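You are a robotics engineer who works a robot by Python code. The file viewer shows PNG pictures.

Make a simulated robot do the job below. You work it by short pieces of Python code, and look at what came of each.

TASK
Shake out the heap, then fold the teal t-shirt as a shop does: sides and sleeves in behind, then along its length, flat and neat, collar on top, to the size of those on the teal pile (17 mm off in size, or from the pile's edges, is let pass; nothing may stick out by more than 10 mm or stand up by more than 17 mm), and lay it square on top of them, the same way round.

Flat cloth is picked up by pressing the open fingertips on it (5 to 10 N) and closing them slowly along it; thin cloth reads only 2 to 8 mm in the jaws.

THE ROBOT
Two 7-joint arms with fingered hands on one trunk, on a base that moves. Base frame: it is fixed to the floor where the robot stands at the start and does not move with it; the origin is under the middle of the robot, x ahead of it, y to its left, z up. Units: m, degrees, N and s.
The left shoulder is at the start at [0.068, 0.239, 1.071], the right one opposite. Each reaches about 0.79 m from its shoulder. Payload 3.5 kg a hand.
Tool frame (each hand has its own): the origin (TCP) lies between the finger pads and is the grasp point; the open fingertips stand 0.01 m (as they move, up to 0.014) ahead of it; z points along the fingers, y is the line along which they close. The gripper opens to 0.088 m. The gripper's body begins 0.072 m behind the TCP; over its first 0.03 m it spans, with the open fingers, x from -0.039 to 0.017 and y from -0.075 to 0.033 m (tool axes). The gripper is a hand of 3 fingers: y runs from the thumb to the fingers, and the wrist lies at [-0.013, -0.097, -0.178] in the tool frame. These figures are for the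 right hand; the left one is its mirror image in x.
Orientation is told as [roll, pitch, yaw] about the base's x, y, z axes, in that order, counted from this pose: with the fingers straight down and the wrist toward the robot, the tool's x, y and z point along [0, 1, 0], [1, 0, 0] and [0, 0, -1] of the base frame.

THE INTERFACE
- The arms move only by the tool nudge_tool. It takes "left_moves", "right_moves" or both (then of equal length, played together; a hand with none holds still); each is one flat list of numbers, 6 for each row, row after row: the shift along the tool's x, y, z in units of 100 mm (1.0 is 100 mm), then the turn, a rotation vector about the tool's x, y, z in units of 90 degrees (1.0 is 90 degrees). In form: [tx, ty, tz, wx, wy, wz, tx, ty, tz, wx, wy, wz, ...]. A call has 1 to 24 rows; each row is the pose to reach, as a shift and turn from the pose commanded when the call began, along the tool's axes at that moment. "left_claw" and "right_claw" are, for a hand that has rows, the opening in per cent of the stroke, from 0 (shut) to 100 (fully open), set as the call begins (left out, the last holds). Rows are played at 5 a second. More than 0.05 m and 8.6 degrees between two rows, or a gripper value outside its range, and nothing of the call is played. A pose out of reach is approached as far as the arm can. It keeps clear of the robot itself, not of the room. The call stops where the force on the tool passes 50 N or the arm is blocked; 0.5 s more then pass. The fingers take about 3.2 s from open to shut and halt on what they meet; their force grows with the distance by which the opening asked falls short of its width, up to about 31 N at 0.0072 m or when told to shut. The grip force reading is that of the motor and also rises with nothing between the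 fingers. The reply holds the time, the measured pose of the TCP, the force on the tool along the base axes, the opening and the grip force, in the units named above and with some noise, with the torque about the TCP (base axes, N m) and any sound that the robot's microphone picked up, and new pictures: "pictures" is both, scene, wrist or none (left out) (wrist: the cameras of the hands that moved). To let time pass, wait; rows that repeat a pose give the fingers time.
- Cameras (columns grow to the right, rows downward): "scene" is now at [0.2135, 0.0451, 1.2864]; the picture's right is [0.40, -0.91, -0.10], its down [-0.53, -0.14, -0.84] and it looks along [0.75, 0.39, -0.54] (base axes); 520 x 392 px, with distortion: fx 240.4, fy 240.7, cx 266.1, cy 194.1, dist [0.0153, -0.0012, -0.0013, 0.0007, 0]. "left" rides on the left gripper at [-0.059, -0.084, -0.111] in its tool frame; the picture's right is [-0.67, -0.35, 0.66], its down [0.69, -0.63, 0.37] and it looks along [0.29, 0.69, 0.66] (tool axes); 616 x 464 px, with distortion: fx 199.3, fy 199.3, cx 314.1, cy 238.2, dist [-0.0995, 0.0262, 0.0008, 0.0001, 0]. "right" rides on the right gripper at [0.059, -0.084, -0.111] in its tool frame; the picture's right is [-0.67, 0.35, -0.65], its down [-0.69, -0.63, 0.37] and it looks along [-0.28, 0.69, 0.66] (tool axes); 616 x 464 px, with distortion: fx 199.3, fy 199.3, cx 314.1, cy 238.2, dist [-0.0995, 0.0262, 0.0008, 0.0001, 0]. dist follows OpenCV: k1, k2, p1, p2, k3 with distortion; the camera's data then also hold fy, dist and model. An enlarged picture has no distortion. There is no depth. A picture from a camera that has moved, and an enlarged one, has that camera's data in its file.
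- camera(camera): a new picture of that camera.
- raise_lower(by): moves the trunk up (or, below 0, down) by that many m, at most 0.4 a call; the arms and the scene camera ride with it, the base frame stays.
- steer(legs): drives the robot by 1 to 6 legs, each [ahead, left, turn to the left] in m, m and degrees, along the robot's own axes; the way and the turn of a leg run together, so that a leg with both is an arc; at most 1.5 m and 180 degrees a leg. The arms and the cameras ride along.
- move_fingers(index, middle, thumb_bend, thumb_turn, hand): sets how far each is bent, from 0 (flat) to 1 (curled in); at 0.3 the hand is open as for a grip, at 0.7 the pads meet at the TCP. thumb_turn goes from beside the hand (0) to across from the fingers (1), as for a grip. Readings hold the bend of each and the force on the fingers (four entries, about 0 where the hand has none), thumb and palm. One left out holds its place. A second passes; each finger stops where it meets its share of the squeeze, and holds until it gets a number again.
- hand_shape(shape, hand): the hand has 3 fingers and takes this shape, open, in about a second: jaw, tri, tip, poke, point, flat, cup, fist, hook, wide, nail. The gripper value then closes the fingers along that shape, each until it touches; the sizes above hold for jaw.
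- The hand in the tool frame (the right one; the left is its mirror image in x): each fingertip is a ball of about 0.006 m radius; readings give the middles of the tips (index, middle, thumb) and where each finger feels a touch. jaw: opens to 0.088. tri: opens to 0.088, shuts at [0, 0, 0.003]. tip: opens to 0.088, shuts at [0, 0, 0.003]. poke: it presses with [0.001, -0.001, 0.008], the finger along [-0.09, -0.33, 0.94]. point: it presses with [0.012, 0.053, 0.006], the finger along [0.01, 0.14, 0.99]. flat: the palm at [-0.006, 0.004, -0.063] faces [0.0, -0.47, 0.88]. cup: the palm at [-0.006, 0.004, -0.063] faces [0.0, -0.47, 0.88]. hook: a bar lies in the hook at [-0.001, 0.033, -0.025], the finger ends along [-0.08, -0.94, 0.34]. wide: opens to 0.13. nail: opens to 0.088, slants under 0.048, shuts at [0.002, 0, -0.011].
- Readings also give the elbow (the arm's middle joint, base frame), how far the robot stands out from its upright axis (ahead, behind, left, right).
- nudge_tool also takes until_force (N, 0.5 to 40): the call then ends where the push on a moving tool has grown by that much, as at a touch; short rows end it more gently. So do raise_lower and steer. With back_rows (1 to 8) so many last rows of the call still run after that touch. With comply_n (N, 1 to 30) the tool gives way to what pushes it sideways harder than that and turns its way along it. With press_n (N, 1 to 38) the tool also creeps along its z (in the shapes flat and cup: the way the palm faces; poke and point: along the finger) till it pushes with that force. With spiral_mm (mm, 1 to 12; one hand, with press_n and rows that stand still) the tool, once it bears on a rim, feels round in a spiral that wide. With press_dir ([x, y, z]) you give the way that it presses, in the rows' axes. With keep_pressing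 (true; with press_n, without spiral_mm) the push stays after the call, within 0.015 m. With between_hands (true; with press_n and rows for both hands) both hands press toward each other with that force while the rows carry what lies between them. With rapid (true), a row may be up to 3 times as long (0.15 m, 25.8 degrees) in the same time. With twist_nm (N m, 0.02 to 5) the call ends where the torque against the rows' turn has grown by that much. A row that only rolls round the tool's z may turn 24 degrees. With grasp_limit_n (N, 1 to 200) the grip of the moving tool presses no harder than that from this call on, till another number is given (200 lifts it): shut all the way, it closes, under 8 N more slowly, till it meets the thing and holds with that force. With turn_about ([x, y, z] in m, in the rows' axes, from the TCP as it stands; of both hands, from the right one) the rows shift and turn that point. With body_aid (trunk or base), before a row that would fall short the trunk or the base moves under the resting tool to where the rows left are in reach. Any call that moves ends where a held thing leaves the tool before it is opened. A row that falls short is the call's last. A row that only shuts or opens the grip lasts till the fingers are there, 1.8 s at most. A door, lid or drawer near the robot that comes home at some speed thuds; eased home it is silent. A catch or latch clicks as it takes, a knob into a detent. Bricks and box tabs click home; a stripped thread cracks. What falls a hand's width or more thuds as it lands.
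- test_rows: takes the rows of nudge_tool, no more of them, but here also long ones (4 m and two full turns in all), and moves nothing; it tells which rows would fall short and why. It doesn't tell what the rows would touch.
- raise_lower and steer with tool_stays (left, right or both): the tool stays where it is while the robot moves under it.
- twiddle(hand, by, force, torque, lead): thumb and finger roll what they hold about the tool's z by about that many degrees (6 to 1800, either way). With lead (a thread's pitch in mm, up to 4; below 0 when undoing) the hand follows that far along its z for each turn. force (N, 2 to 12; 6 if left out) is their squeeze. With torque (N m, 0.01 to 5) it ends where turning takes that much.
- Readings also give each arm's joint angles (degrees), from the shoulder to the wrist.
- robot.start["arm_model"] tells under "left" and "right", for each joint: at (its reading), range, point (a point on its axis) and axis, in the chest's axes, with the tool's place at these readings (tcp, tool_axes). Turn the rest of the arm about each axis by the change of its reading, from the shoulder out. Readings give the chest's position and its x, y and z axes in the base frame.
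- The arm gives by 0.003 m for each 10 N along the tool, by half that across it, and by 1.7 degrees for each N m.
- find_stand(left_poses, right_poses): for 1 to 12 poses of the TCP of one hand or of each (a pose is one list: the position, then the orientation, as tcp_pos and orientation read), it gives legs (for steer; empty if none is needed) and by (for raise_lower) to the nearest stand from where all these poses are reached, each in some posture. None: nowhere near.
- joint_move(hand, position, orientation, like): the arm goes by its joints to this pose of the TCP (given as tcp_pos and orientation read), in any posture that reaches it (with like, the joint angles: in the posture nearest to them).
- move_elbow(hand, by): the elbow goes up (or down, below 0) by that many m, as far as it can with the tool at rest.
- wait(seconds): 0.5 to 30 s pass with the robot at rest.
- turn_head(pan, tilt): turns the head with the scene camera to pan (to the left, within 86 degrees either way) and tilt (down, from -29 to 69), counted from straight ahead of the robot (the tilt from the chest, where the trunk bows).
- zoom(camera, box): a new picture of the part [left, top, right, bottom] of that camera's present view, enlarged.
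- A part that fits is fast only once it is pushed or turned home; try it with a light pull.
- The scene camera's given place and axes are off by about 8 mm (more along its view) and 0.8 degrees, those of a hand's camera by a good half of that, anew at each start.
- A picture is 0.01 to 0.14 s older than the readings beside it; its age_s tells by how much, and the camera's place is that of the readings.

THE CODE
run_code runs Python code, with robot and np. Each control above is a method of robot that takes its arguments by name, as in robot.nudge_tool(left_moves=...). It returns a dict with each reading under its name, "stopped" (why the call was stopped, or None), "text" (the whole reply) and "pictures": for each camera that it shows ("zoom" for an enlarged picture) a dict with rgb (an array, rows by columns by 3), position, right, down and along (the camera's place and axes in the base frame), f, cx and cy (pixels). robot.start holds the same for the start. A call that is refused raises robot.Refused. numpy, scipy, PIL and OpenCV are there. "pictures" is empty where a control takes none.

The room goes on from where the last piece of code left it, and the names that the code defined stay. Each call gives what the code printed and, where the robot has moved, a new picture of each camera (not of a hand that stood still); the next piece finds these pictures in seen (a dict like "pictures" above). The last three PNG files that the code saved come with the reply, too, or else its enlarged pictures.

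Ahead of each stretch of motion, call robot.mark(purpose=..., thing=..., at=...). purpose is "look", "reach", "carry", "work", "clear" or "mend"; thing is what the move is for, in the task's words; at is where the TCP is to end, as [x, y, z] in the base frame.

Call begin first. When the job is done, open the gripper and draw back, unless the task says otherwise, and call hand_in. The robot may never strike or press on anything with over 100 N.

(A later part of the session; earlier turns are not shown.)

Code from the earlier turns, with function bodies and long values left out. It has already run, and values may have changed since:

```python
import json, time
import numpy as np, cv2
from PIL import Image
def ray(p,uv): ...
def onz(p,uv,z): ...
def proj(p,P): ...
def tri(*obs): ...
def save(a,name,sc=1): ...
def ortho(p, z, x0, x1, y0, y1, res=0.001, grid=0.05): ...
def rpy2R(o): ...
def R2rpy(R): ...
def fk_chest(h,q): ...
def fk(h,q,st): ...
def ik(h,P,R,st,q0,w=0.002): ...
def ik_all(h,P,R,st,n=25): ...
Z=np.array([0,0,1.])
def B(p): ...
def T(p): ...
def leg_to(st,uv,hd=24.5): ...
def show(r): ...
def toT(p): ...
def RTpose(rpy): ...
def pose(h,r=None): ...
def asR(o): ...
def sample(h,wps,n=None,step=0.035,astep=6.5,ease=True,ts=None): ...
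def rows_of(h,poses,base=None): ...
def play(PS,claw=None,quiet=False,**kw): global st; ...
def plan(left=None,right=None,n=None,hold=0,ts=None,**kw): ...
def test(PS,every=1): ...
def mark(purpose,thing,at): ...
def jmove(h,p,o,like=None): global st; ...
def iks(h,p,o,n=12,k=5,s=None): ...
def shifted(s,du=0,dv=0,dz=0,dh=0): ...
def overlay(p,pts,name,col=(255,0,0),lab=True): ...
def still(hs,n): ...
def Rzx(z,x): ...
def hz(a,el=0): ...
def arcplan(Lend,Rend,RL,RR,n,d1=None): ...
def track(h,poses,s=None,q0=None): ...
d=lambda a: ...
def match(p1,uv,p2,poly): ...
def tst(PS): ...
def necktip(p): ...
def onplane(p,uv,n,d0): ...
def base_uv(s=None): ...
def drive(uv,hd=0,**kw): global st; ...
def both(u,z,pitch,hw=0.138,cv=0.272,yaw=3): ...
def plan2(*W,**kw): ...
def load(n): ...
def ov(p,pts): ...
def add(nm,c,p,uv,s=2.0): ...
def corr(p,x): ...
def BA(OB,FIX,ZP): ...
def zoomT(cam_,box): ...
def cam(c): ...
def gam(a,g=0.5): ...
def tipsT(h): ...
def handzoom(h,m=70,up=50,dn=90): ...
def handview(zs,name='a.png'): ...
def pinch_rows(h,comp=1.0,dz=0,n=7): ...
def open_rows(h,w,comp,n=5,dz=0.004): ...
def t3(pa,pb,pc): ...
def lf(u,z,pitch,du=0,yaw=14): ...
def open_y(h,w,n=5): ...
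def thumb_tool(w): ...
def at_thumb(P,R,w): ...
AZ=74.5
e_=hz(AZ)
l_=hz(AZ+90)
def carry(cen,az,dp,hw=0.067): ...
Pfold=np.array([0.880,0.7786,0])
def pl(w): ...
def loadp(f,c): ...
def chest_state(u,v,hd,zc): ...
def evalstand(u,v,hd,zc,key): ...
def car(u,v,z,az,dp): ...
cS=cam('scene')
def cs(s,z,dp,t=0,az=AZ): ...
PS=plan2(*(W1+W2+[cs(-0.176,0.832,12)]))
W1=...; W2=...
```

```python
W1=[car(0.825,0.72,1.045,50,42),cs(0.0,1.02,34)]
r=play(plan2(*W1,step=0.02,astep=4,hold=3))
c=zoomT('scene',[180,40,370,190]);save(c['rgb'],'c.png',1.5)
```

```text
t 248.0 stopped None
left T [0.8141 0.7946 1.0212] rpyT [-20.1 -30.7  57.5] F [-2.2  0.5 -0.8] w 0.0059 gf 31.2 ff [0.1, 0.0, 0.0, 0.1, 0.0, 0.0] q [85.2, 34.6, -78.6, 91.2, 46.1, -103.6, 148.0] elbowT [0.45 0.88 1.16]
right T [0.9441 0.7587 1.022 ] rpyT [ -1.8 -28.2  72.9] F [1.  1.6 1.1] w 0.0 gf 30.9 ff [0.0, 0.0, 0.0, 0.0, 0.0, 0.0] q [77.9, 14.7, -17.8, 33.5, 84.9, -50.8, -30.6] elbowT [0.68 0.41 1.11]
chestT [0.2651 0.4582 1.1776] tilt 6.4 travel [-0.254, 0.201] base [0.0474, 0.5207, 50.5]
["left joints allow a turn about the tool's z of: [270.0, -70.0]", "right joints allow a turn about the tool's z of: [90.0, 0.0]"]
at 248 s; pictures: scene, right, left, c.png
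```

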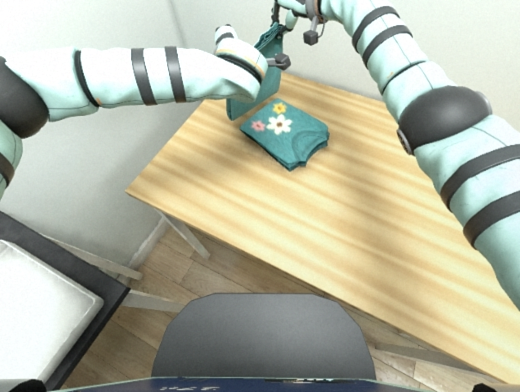

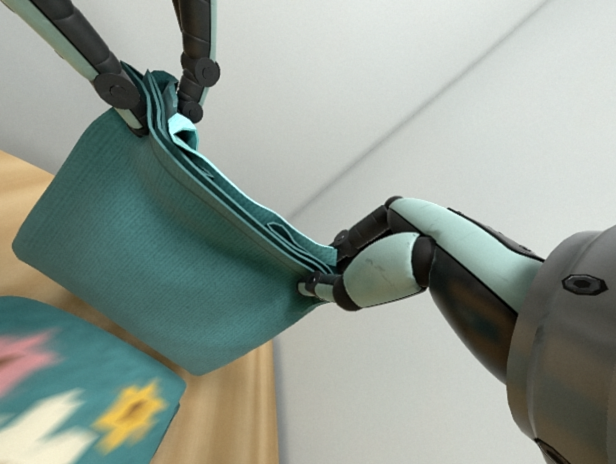

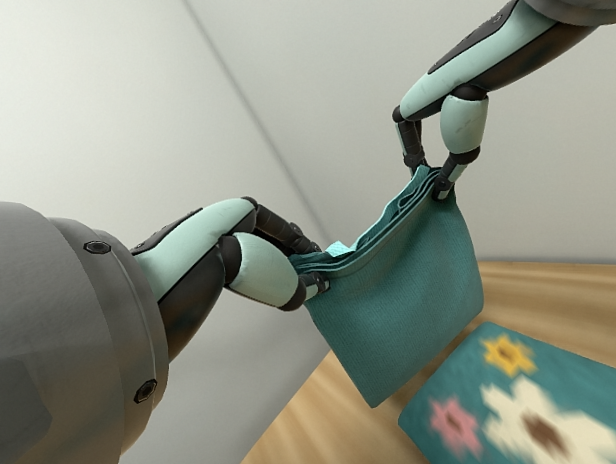

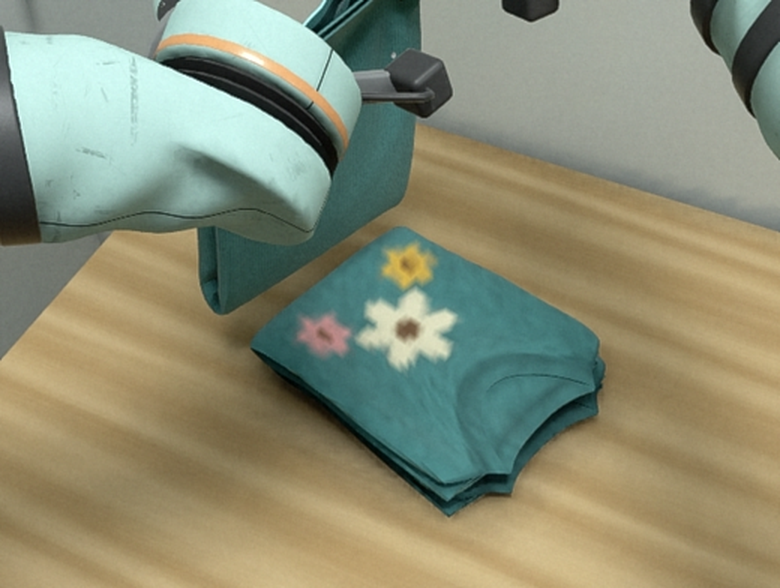

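```python
def PF(P):
    d=np.array(P,float)-Pfold;return np.stack([d@e_,d@l_,d[...,2]],-1)
time.sleep(1.5)
c=zoomT('scene',[215,80,340,180]);cL=cam('left');cR=cam('right');save(c['rgb'],'c.png',1.75);save(np.hstack([cL['rgb'],cR['rgb']]),'a.png')
def orthoP(p,z,s0=-0.26,s1=0.05,t0=-0.13,t1=0.13,res=0.00035,grid=0.02):
    q=dict(p);M=np.stack([e_,l_,Z],1)
    q['position']=(np.array(p['position'])-Pfold)@M
    for k in('right','down','along'): q[k]=np.array(p[k])@M
    return ortho(q,z,s0,s1,t0,t1,res,grid)
save(orthoP(c,0.817),'b.png');pileRef=c
```

```text
at 249 s; pictures: c.png, a.png, b.png
```

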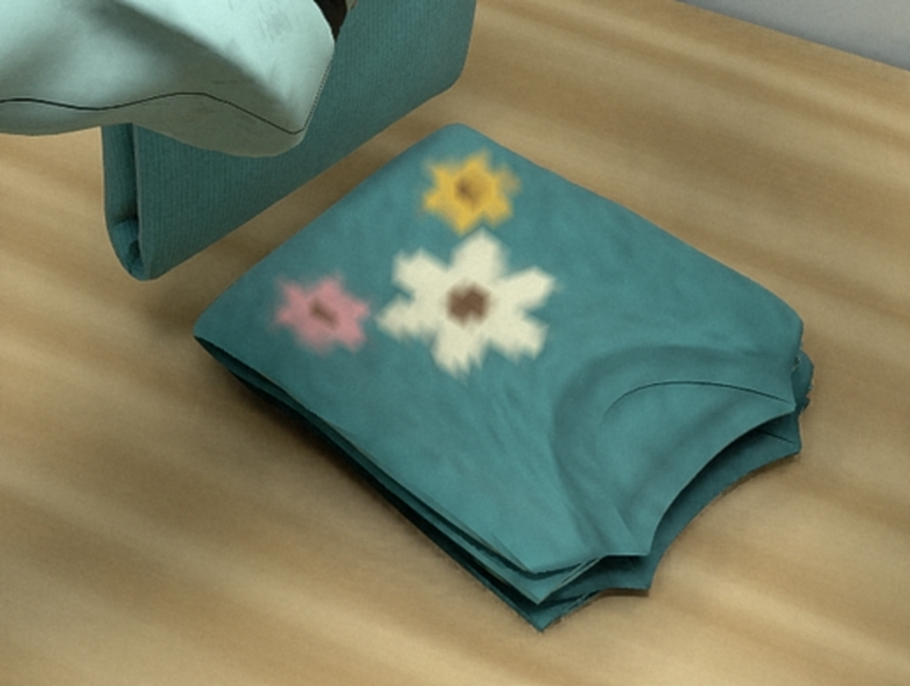

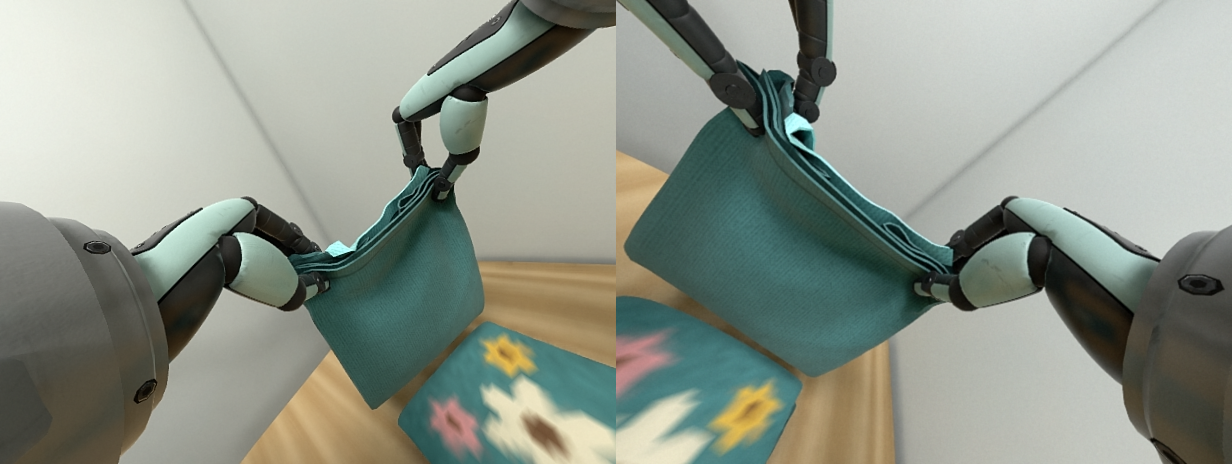

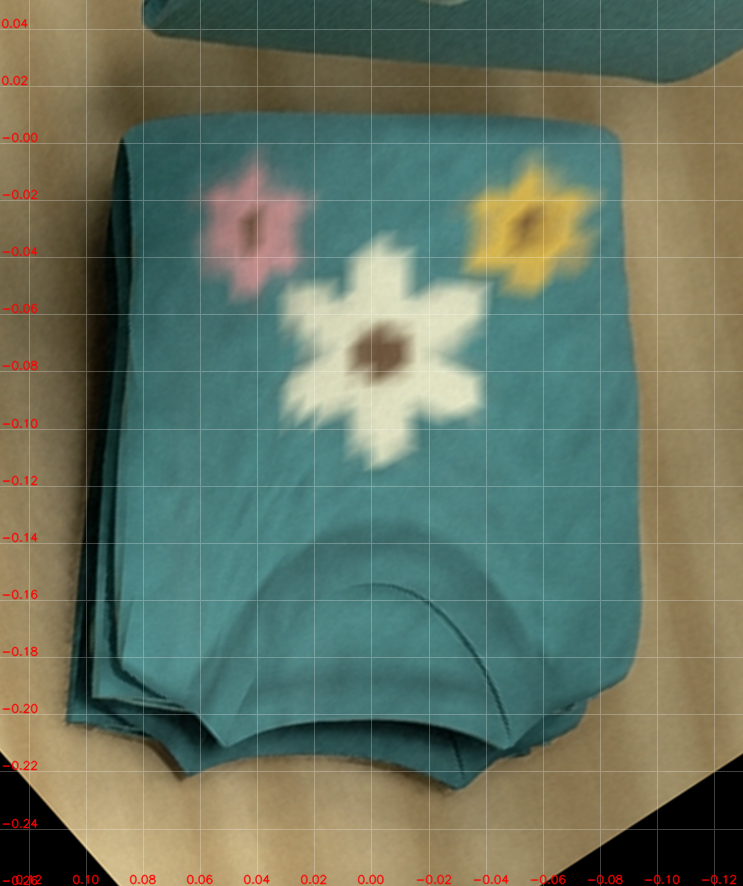

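```python
for nm,o in[('BL',[(c,np.array((145,279))/1.75),(cL,(374,408)),(cR,(12,255))]),('BR',[(c,np.array((452,88))/1.75),(cL,(483,312)),(cR,(196,376))]),('pileB',[(c,np.array((456,124))/1.75),(cL,(486,322)),(cR,(185,381))]),('pileA',[(c,np.array((194,333))/1.75),(cL,(399,420))]),('yel',[(c,np.array((468,191))/1.75),(cL,(508,354)),(cR,(134,410))]),('white',[(c,np.array((467,302))/1.75),(cL,(545,434))])]:
    X,e=tri(*o);print(nm,PF(X),np.round(e,4))
print(PF(pose('left')[0]),PF(pose('right')[0]))
```

```text
BL [0.01   0.099  0.8516] [0.002  0.0023 0.0012]
BR [ 0.0001 -0.0803  0.8392] [0.0016 0.0019 0.0007]
pileB [-0.0028 -0.0774  0.8243] [0.0006 0.001  0.0015]
pileA [0.0056 0.0832 0.8118] [0.0007 0.0007]
yel [-0.0371 -0.0486  0.8253] [0.0016 0.0019 0.0004]
white [-0.077  -0.0004  0.8221] [0.0012 0.0012]
[-0.0022  0.0678  1.0212] [-0.0021 -0.0671  1.022 ]
at 249 s; pictures: none, as the robot has not moved
```

```python
def cs2(s,z,dp,ang,t=-0.002,k=0.005):
    (pl_,Rl),(pr_,Rr)=cs(s,z,dp,t);d=np.sin(np.radians(ang))*e_-np.cos(np.radians(ang))*Z
    return (pl_+k*d,Rl),(pr_-k*d,Rr)
W2=[cs2(-0.012,0.992,34,5),cs2(-0.05,0.966,32,22),cs2(-0.095,0.926,27,45),cs2(-0.132,0.881,20,68),cs2(-0.153,0.848,15,85)]
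PS=plan2(*W2,step=0.015,astep=4);t_=tst(PS);print(t_,len(PS['left']))
if t_.startswith('every'): r=play(PS)
c=zoomT('scene',[215,80,340,180]);save(c['rgb'],'c.png',1.75);save(orthoP(c,0.84),'b.png')
```

```text
every row is in reach 20
t 253.7 stopped None
left T [0.7781 0.6533 0.8478] rpyT [-12.4 -48.5  52.8] F [-2.7  0.4  1.1] w 0.0059 gf 31.0 ff [0.0, 0.0, 0.0, 0.0, 0.0, 0.0] q [61.1, 0.7, -84.3, 63.8, 11.5, -118.0, 156.8] elbowT [0.44 0.73 1.  ]
right T [0.9045 0.6084 0.8482] rpyT [ -1.2 -47.   72.4] F [0.5 2.7 1.4] w 0.0 gf 31.6 ff [0.0, 0.1, 0.0, 0.0, 0.0, 0.0] q [36.4, 15.0, 0.7, 58.6, 111.3, -50.8, -73.8] elbowT [0.6  0.29 0.94]
chestT [0.2644 0.4567 1.1772] tilt 6.4 travel [-0.254, 0.201] base [0.0474, 0.5207, 50.5]
["left joints allow a turn about the tool's z of: [140.0, -20.0]", "right joints allow a turn about the tool's z of: [20.0, -50.0]"]
at 254 s; pictures: scene, right, left, c.png, b.png
```

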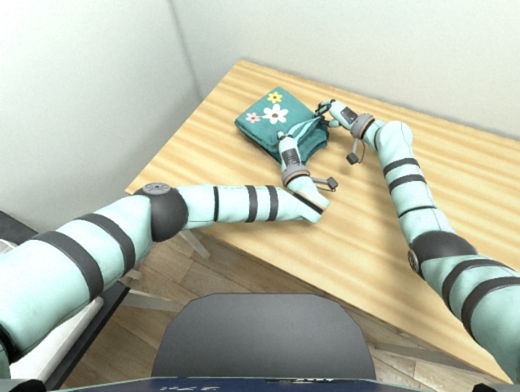

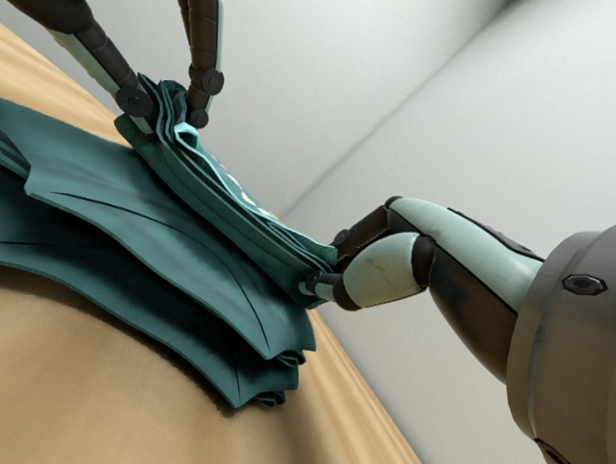

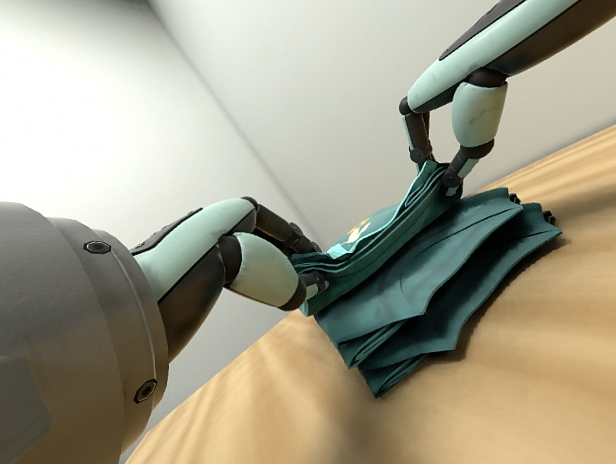

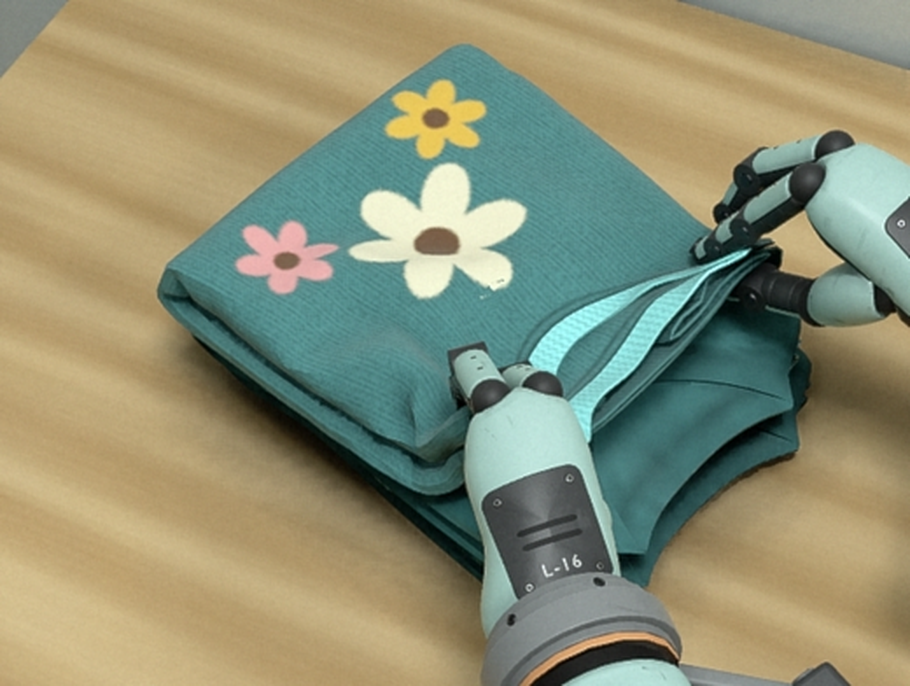

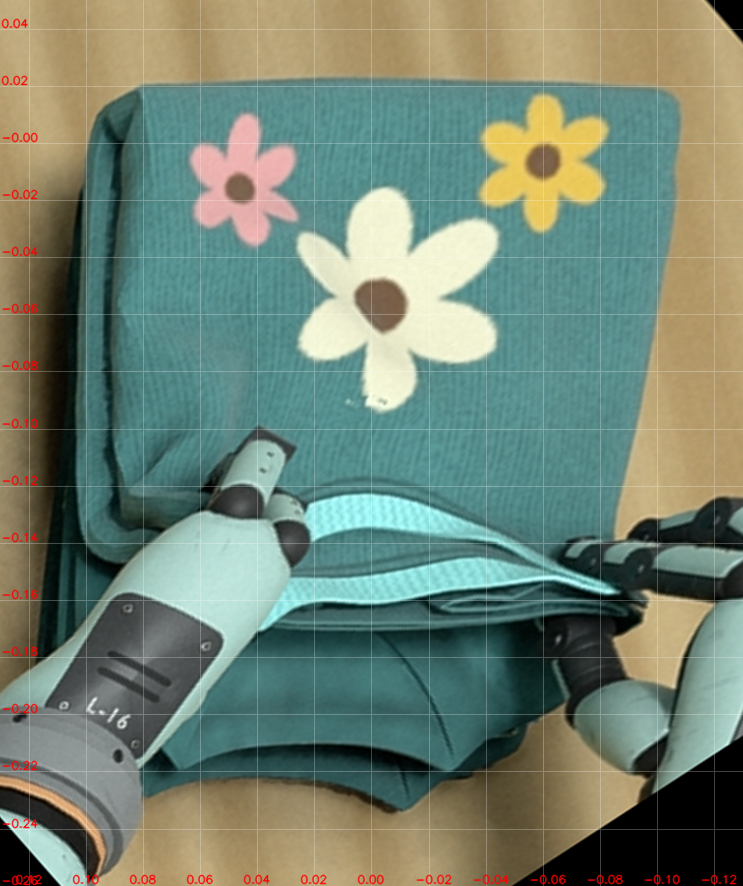

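```python
PS=plan2(cs2(-0.166,0.842,13,88),cs2(-0.175,0.836,10,90),step=0.005,astep=3);t_=tst(PS);print(t_,len(PS['left']))
if t_.startswith('every'): r=play(PS)
c=zoomT('scene',[215,80,340,180]);save(c['rgb'],'c.png',1.75);save(orthoP(c,0.84),'b.png')
```

```text
every row is in reach 7
t 255.5 stopped None
left T [0.7712 0.6332 0.8367] rpyT [ -8.2 -53.6  49.7] F [-1.5  1.1  3.9] w 0.0059 gf 31.3 ff [0.1, 0.0, 0.0, 0.1, 0.1, 0.0] q [60.5, -5.3, -88.7, 55.2, 10.5, -120.3, 159.1] elbowT [0.44 0.7  0.99]
right T [0.8982 0.5867 0.8375] rpyT [ -0.7 -52.1  72.1] F [0.4 4.3 5.3] w 0.0 gf 30.4 ff [0.0, 0.0, 0.0, 0.0, 2.0, 0.0] q [33.8, 13.3, 6.4, 56.4, 119.7, -57.0, -81.9] elbowT [0.58 0.29 0.93]
chestT [0.2632 0.4565 1.1771] tilt 6.3 travel [-0.254, 0.201] base [0.0474, 0.5207, 50.5]
["left joints allow a turn about the tool's z of: [120.0, -10.0]", "right joints allow a turn about the tool's z of: [30.0, -50.0]"]
at 256 s; pictures: scene, right, left, c.png, b.png
```

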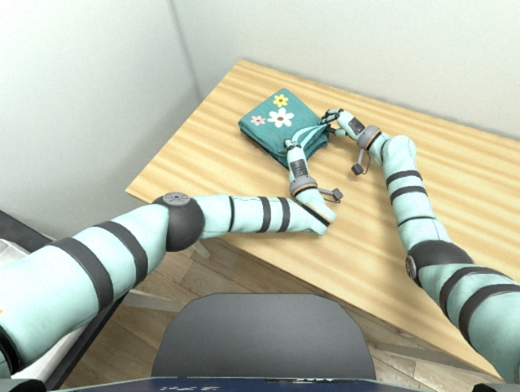

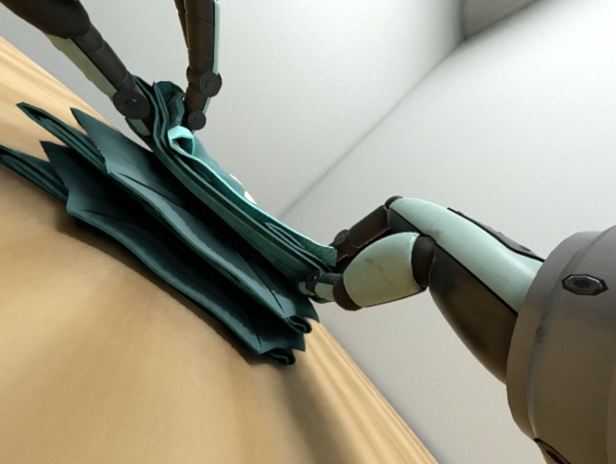

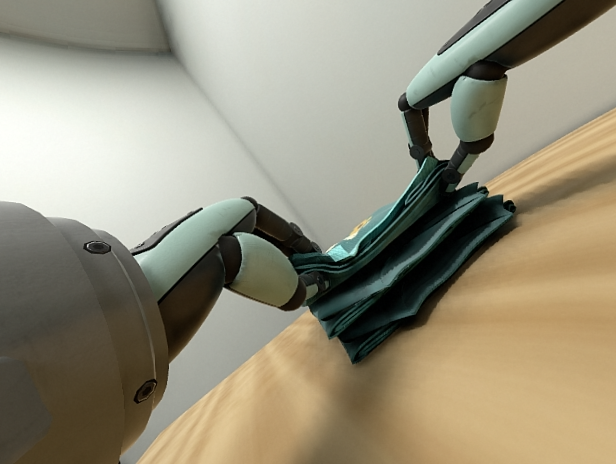

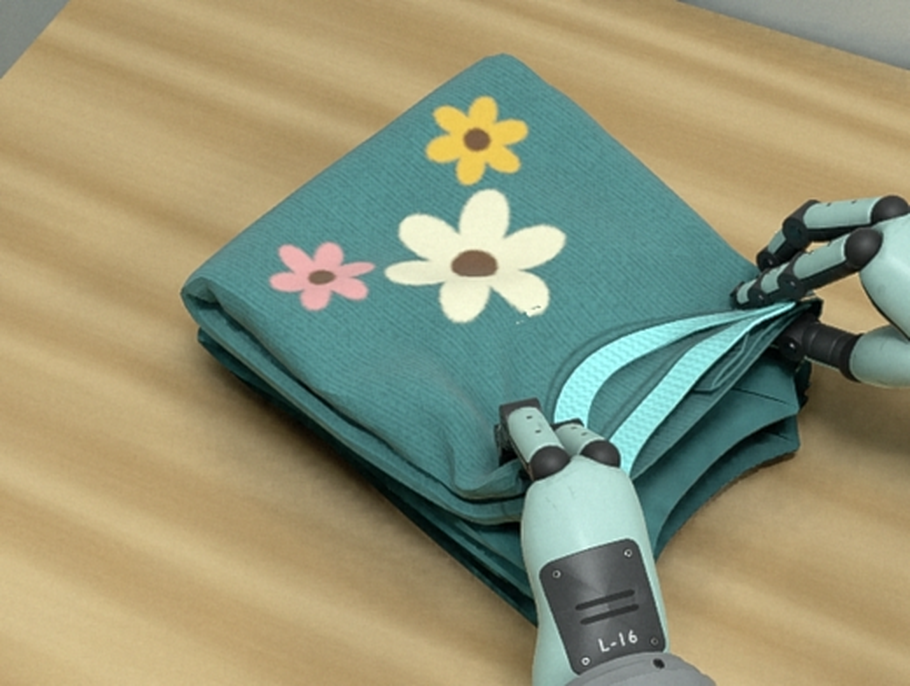

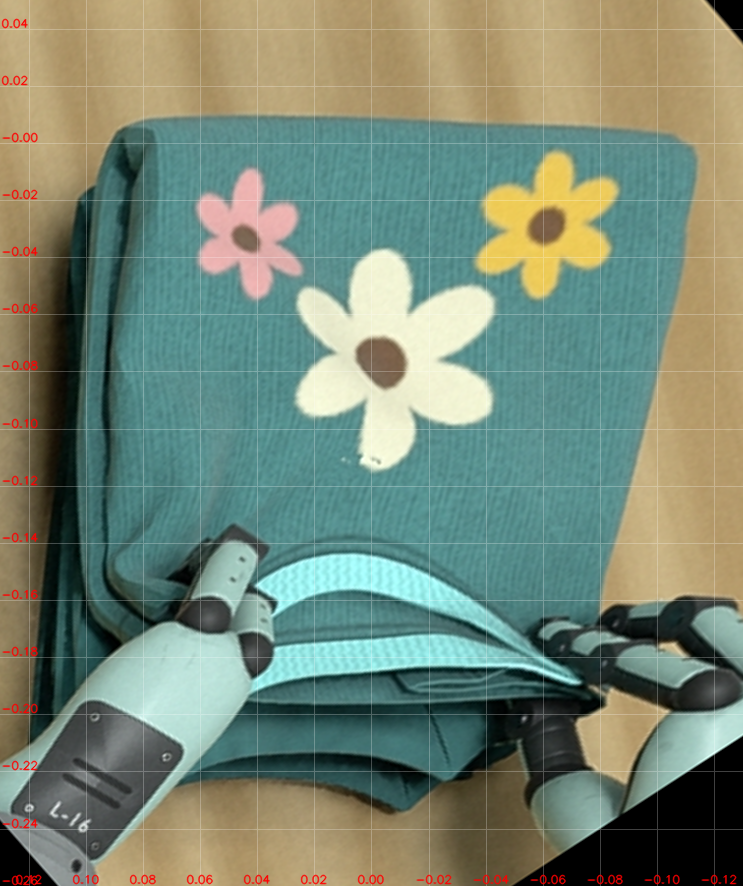

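```python
mark('clear','teal t-shirt',[0.72,0.55,0.90])
PS={}
for h in('left','right'):
    p,R=pose(h);PS[h]=[(p+R[:,1]*0.012*min(i/4,1)+[0,0,0.003*min(i,2)/2]-0.002*e_*min(i,2)/2,R) for i in range(1,7)]
r=play(PS,claw={'left':33,'right':30},quiet=True)
pl_,Rl=pose('left');pr_,Rr=pose('right')
PS=plan(left=[(pl_-0.035*hz(60)+[0,0,0.002],Rl),(pl_-0.07*hz(55)+[0,0,0.025],Rl)],right=[(pr_-0.035*e_+[0,0,0.002],Rr),(pr_-0.07*e_+[0,0,0.025],Rr)],step=0.01)
t_=tst(PS);print(t_)
r=play(PS)
c=zoomT('scene',[215,80,340,180]);save(c['rgb'],'c.png',1.75)
```

```text
every row is in reach
t 259.5 stopped None
left T [0.7356 0.5794 0.8738] rpyT [ -8.1 -53.4  49.6] F [-2.9  0.7 -1.3] w 0.0302 gf 0.0 ff [0.0, 0.1, 0.1, 0.1, 0.0, 0.1] q [56.4, -7.3, -83.3, 67.2, 10.6, -134.6, 156.7] elbowT [0.43 0.69 0.98]
right T [0.8814 0.524  0.8729] rpyT [ -0.8 -51.8  72.2] F [-0.1  3.6  0.2] w 0.0283 gf 0.1 ff [0.0, 0.0, 0.0, 0.0, 0.1, 0.1] q [23.8, 21.4, 4.0, 75.2, 119.4, -55.8, -69.3] elbowT [0.56 0.22 0.92]
chestT [0.2642 0.4558 1.1774] tilt 6.3 travel [-0.254, 0.201] base [0.0474, 0.5207, 50.5]
["left joints allow a turn about the tool's z of: [120.0, -10.0]", "right joints allow a turn about the tool's z of: [30.0, -360.0]"]
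at 259 s; pictures: scene, right, left, c.png
```

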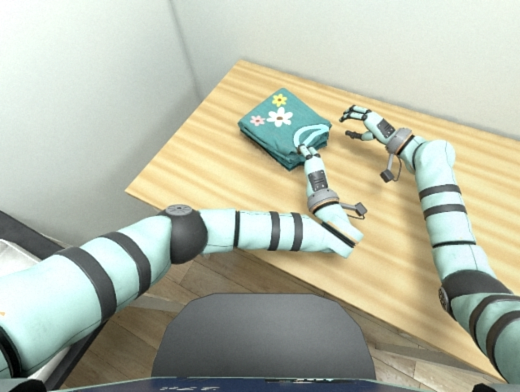

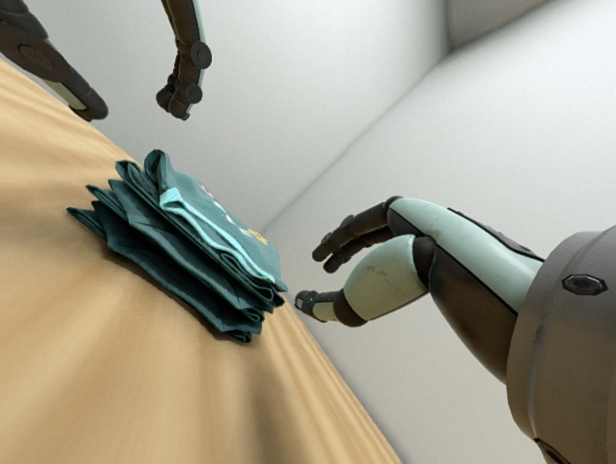

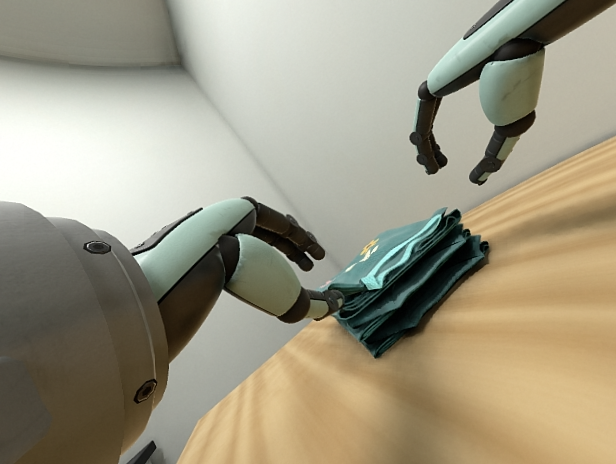

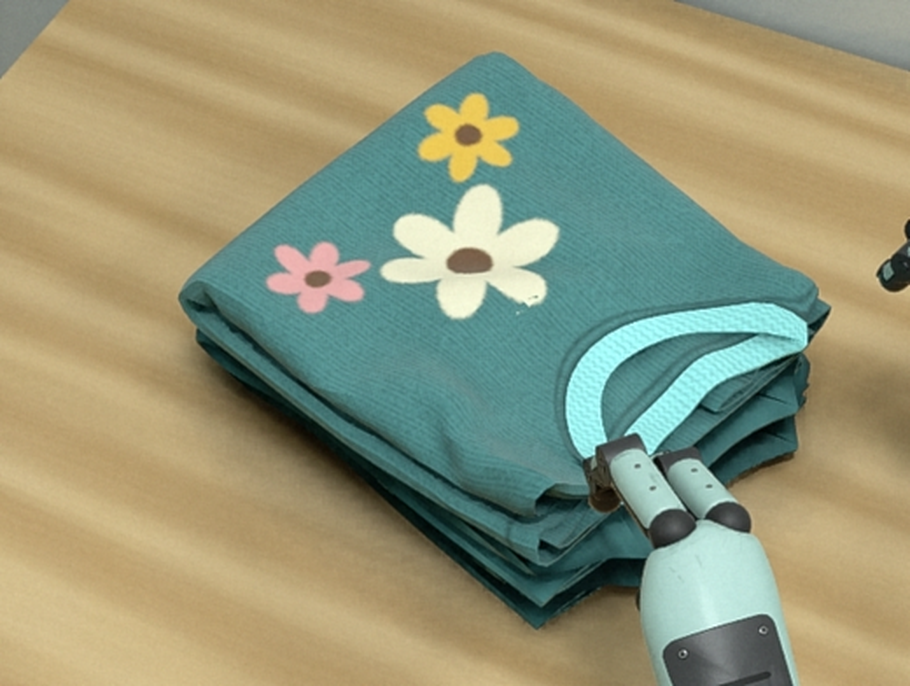

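```python
a=zoomT('right',[55,135,300,355]);save(gam(a['rgb'],0.7),'a.png',1.5)
b=zoomT('left',[315,195,500,365]);save(gam(b['rgb'],0.7),'b.png',1.5)
c=zoomT('scene',[228,82,338,176]);save(gam(c['rgb'],0.8),'c.png',1.75)
print(PF(a['position']),PF(b['position']),PF(c['position']))
```

```text
[-0.3767  0.0005  0.8709] [-0.3824  0.1099  0.8758] [-0.3961  0.407   1.3442]
at 259 s; pictures: a.png, b.png, c.png
```

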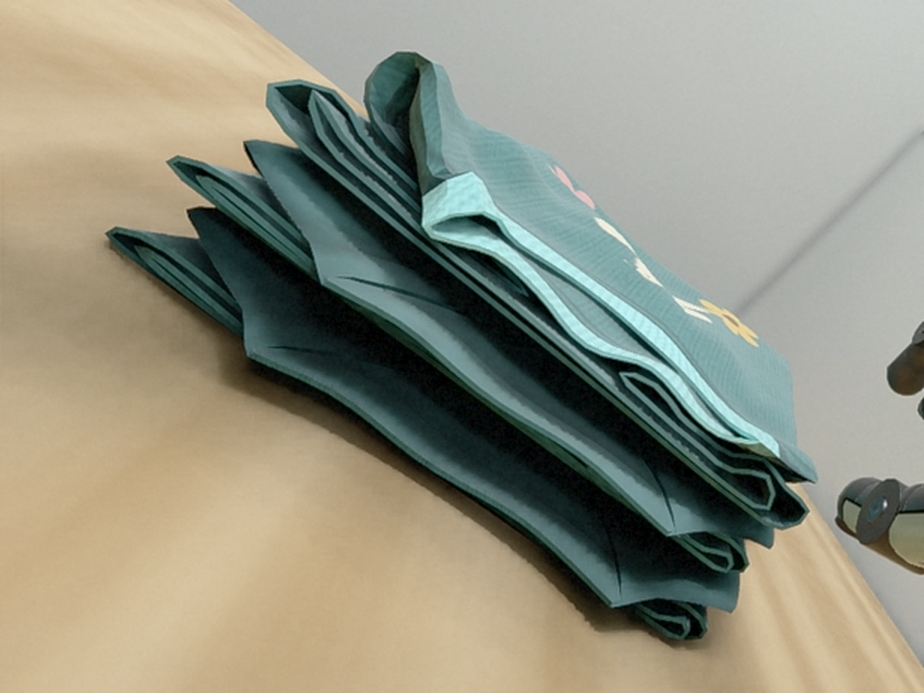

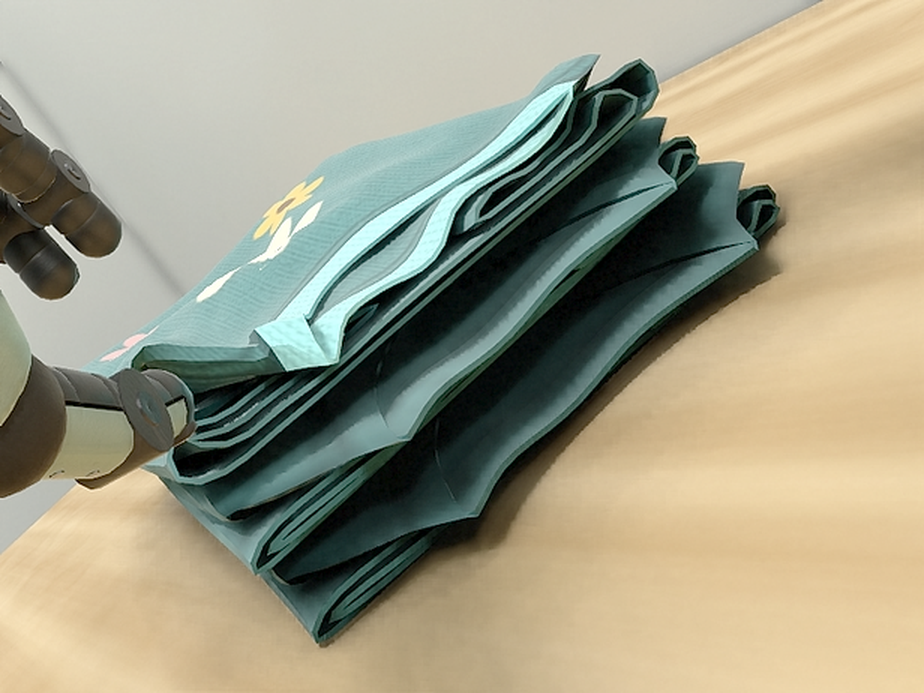

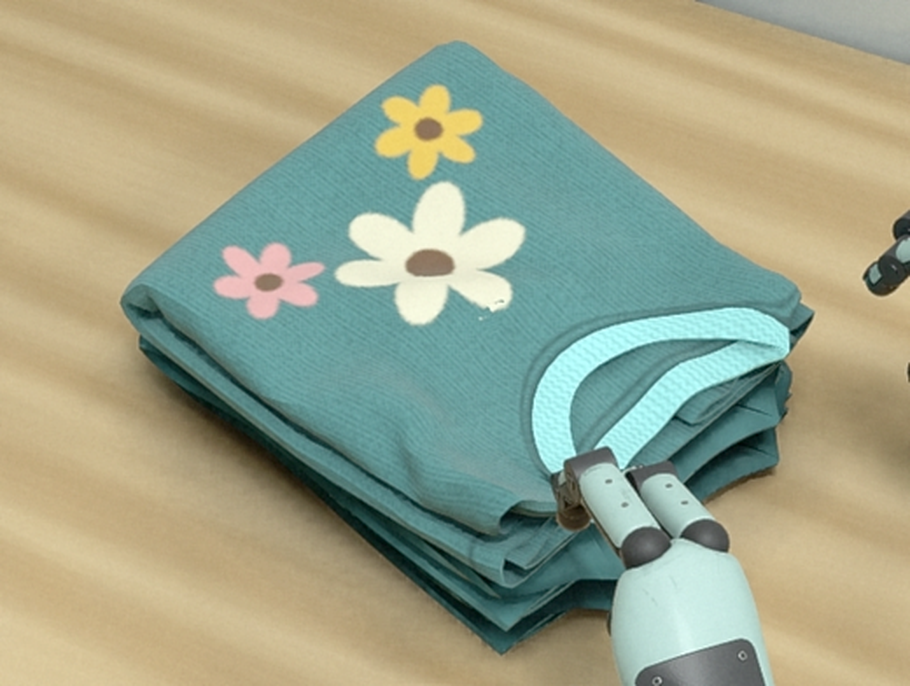

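```python
print(pose('left'),pose('right'))
picks={'yellow':((730,325),(288,205),(428,128)),'loop':((410,53),(135,350),(502,515)),'rneck':((778,452),(572,85),(788,350)),'rcorner':((815,481),(599,56),(800,297)),'rhem':((805,510),(645,62),(813,311))}
for k,v in picks.items():
    try: print(k,t3(*v))
    except Exception as ex: print(k,ex)
```

```text
(array([0.7356, 0.5794, 0.8738]), array([[-0.6806,  0.3864,  0.6224],
       [ 0.7278,  0.454 ,  0.514 ],
       [-0.084 ,  0.8028, -0.5903]])) (array([0.8814, 0.524 , 0.8729]), array([[-0.9487,  0.189 ,  0.2535],
       [ 0.3161,  0.5888,  0.7439],
       [-0.0086,  0.7859, -0.6183]]))
yellow (array([0.9176, 0.7317, 0.8543]), array([0.0011, 0.0009, 0.0002]))
loop (array([0.7527, 0.6254, 0.8575]), array([0.0012, 0.0037, 0.0027]))
rneck (array([0.8823, 0.5641, 0.8425]), array([0.0023, 0.0005, 0.002 ]))
rcorner (array([0.9079, 0.5689, 0.8421]), array([0.0004, 0.0008, 0.0005]))
rhem (array([0.91  , 0.5629, 0.834 ]), array([0.0017, 0.0018, 0.001 ]))
at 259 s; pictures: none, as the robot has not moved
```

```python
cs_=zoomT('scene',[200,70,350,190]); save(cs_['rgb'],'s.png',1.75)
L=cam('left');Rr=cam('right')
save(L['rgb'],'l.png',1.5);save(Rr['rgb'],'r.png',1.5)
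print(cs_['rgb'].shape)
```

```text
(392, 520, 3)
at 259 s; pictures: s.png, l.png, r.png
```

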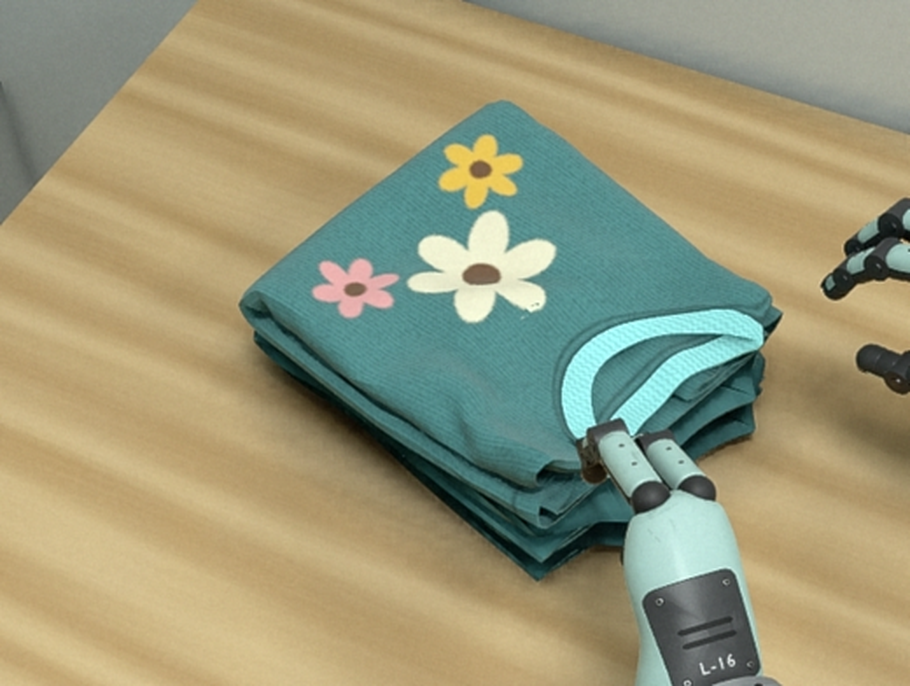

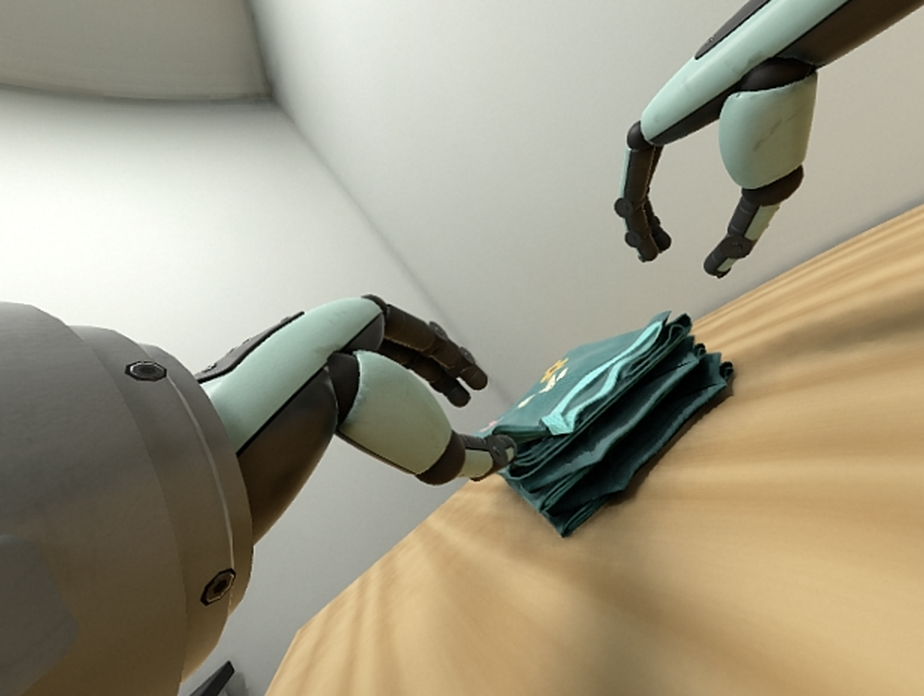

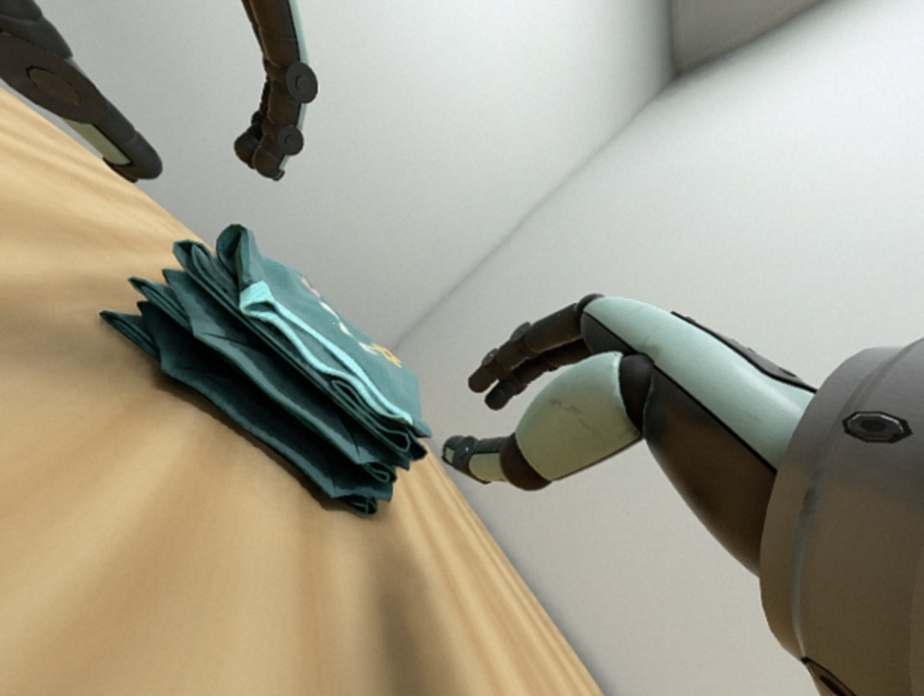

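```python
a=zoomT('right',[55,135,305,355]); b=zoomT('left',[310,195,510,370]); c=zoomT('scene',[235,125,315,185])
def rot(img,deg):
    return np.array(Image.fromarray(gam(img) if False else img).rotate(deg,expand=False,resample=Image.BICUBIC))
save(gam(a['rgb']),'a.png',1.5);save(gam(b['rgb']),'b.png',1.5);save(gam(c['rgb']),'c.png',1.75)
```

```text
at 259 s; pictures: a.png, b.png, c.png
```

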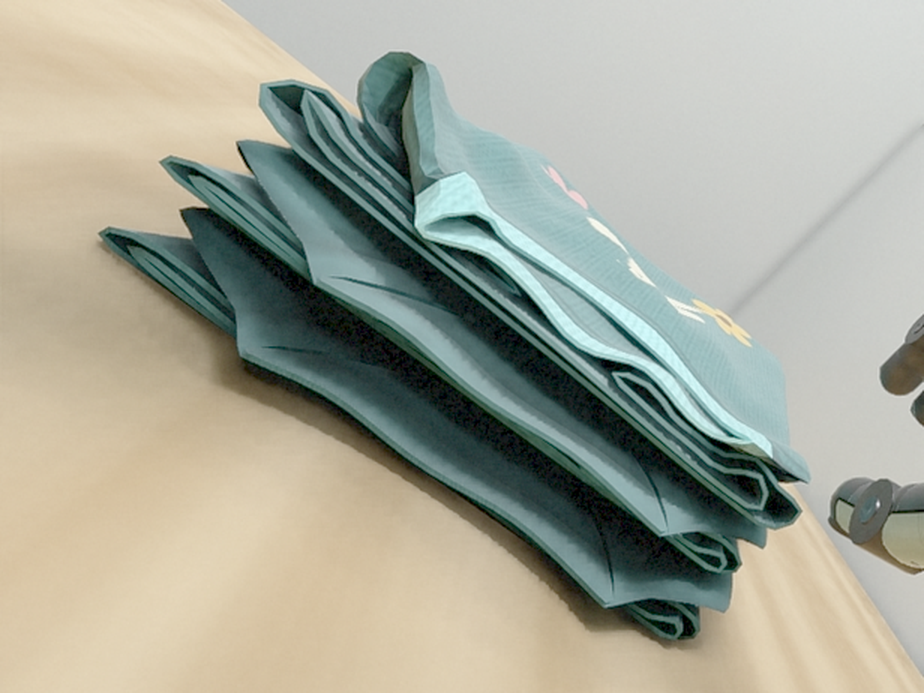

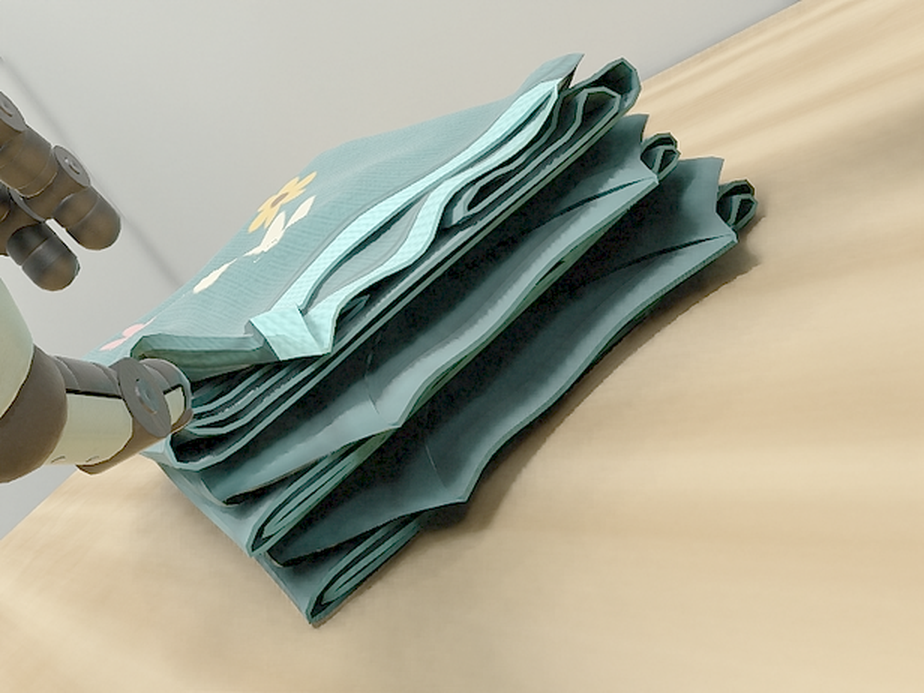

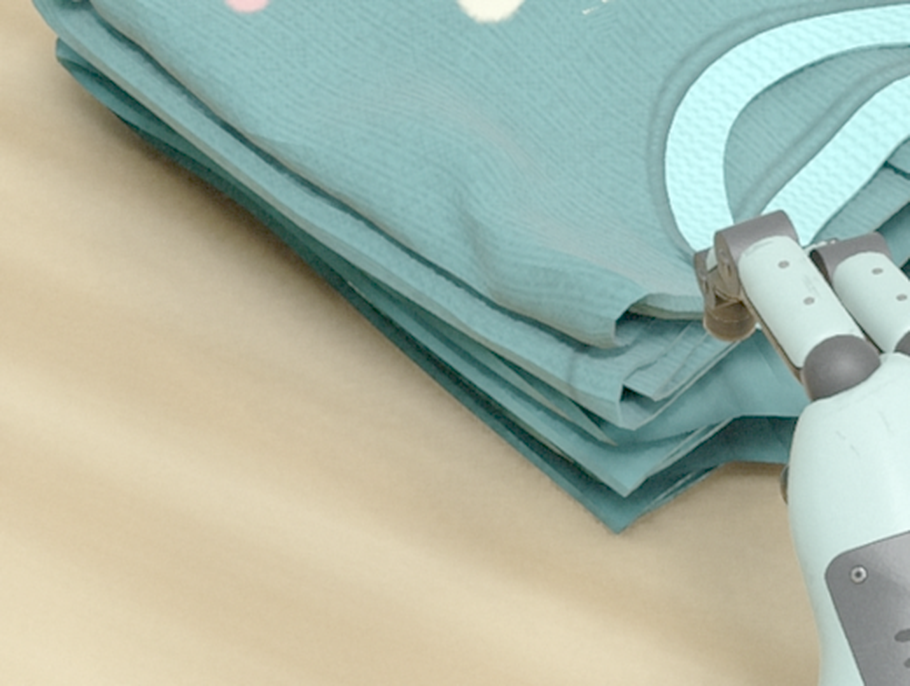

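```python
def t4(pa=None,pb=None,pc=None,ps=None):
    o=[(p,np.array(uv)/s) for p,uv,s in((a,pa,1.5),(b,pb,1.5),(c,pc,1.75),(cs_,ps,1.75)) if uv is not None];X,e=tri(*o);return np.round(PF(X),4),np.round(e,4)
for k,v in {'pink':dict(pa=(568,190),pb=(125,335),ps=(355,289)),'white':dict(pa=(640,272),pb=(252,251),ps=(482,273)),'yellow':dict(pa=(725,322),pb=(283,202),ps=(480,168)),
 'farfold':dict(pa=(783,372),pb=(325,150),ps=(503,102)),'looptop':dict(pa=(422,62),pc=(645,293)),'loopside':dict(pa=(362,85),pc=(616,325)),'loopbot':dict(pa=(390,135),pc=(618,346)),
 'hemloop top':dict(pa=(295,80),pc=(640,392)),'hemloop out':dict(pa=(262,88),pc=(622,400)),'hem bottom':dict(pa=(262,108),pc=(620,425)),'pile1 corner':dict(pa=(163,160),pb=(252,553),pc=(627,495)),'pile0 corner':dict(pa=(101,233),pb=(311,624),pc=(618,532)),
 'pile1 shoulder':dict(pa=(238,143),pb=(226,503),pc=(612,445)),'pile1 neckL':dict(pa=(314,284),pb=(396,429)),'pile1 neckR':dict(pa=(665,535),pb=(657,181)),'pile1 shR':dict(pa=(765,545),pb=(647,115)),
 'neckL':dict(pa=(420,235),pb=(328,355)),'neckL top':dict(pa=(465,175),pb=(252,322)),'rcorner':dict(pa=(808,481),pb=(583,55)),'rhem':dict(pa=(800,512),pb=(628,60))}.items():
    print(k,*t4(**v))
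save(pileRef['rgb'],'p.png',1.75)
save(gam(zoomT('scene',[225,105,275,150])['rgb']),'q.png',1.75)
```

```text
pink [-0.0426  0.0561  0.8521] [0.001  0.0024 0.0023]
white [-0.0805  0.0011  0.8483] [0.0024 0.0032 0.0013]
yellow [-0.0353 -0.0484  0.8547] [0.0009 0.0011 0.0004]
farfold [-0.0126 -0.0979  0.857 ] [0.0023 0.0032 0.0035]
looptop [-0.1827  0.0777  0.859 ] [0.0008 0.0008]
loopside [-0.1788  0.0819  0.8451] [0.0029 0.0029]
loopbot [-0.1758  0.0749  0.836 ] [0.0022 0.0022]
hemloop top [-0.1908  0.0866  0.8368] [0.0019 0.0019]
hemloop out [-0.188   0.0892  0.831 ] [0.0036 0.0036]
hem bottom [-0.1879  0.0887  0.8254] [0.0008 0.0008]
pile1 corner [-0.1935  0.0895  0.8035] [0.001  0.001  0.0008]
pile0 corner [-0.1908  0.0875  0.7817] [0.001  0.001  0.0013]
pile1 shoulder [-0.1858  0.0867  0.8139] [0.0013 0.0014 0.0008]
pile1 neckL [-0.2141  0.0472  0.8087] [0. 0.]
pile1 neckR [-0.2151 -0.0524  0.8092] [0.0002 0.0002]
pile1 shR [-0.1926 -0.088   0.8163] [0.0006 0.0006]
neckL [-0.2011  0.0441  0.8277] [0.0002 0.0002]
neckL top [-0.1889  0.0508  0.844 ] [0.0003 0.0003]
rcorner [-0.1969 -0.0816  0.8425] [0.0003 0.0003]
rhem [-0.2057 -0.0828  0.8349] [0.0003 0.0003]
at 259 s; pictures: p.png, q.png
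```

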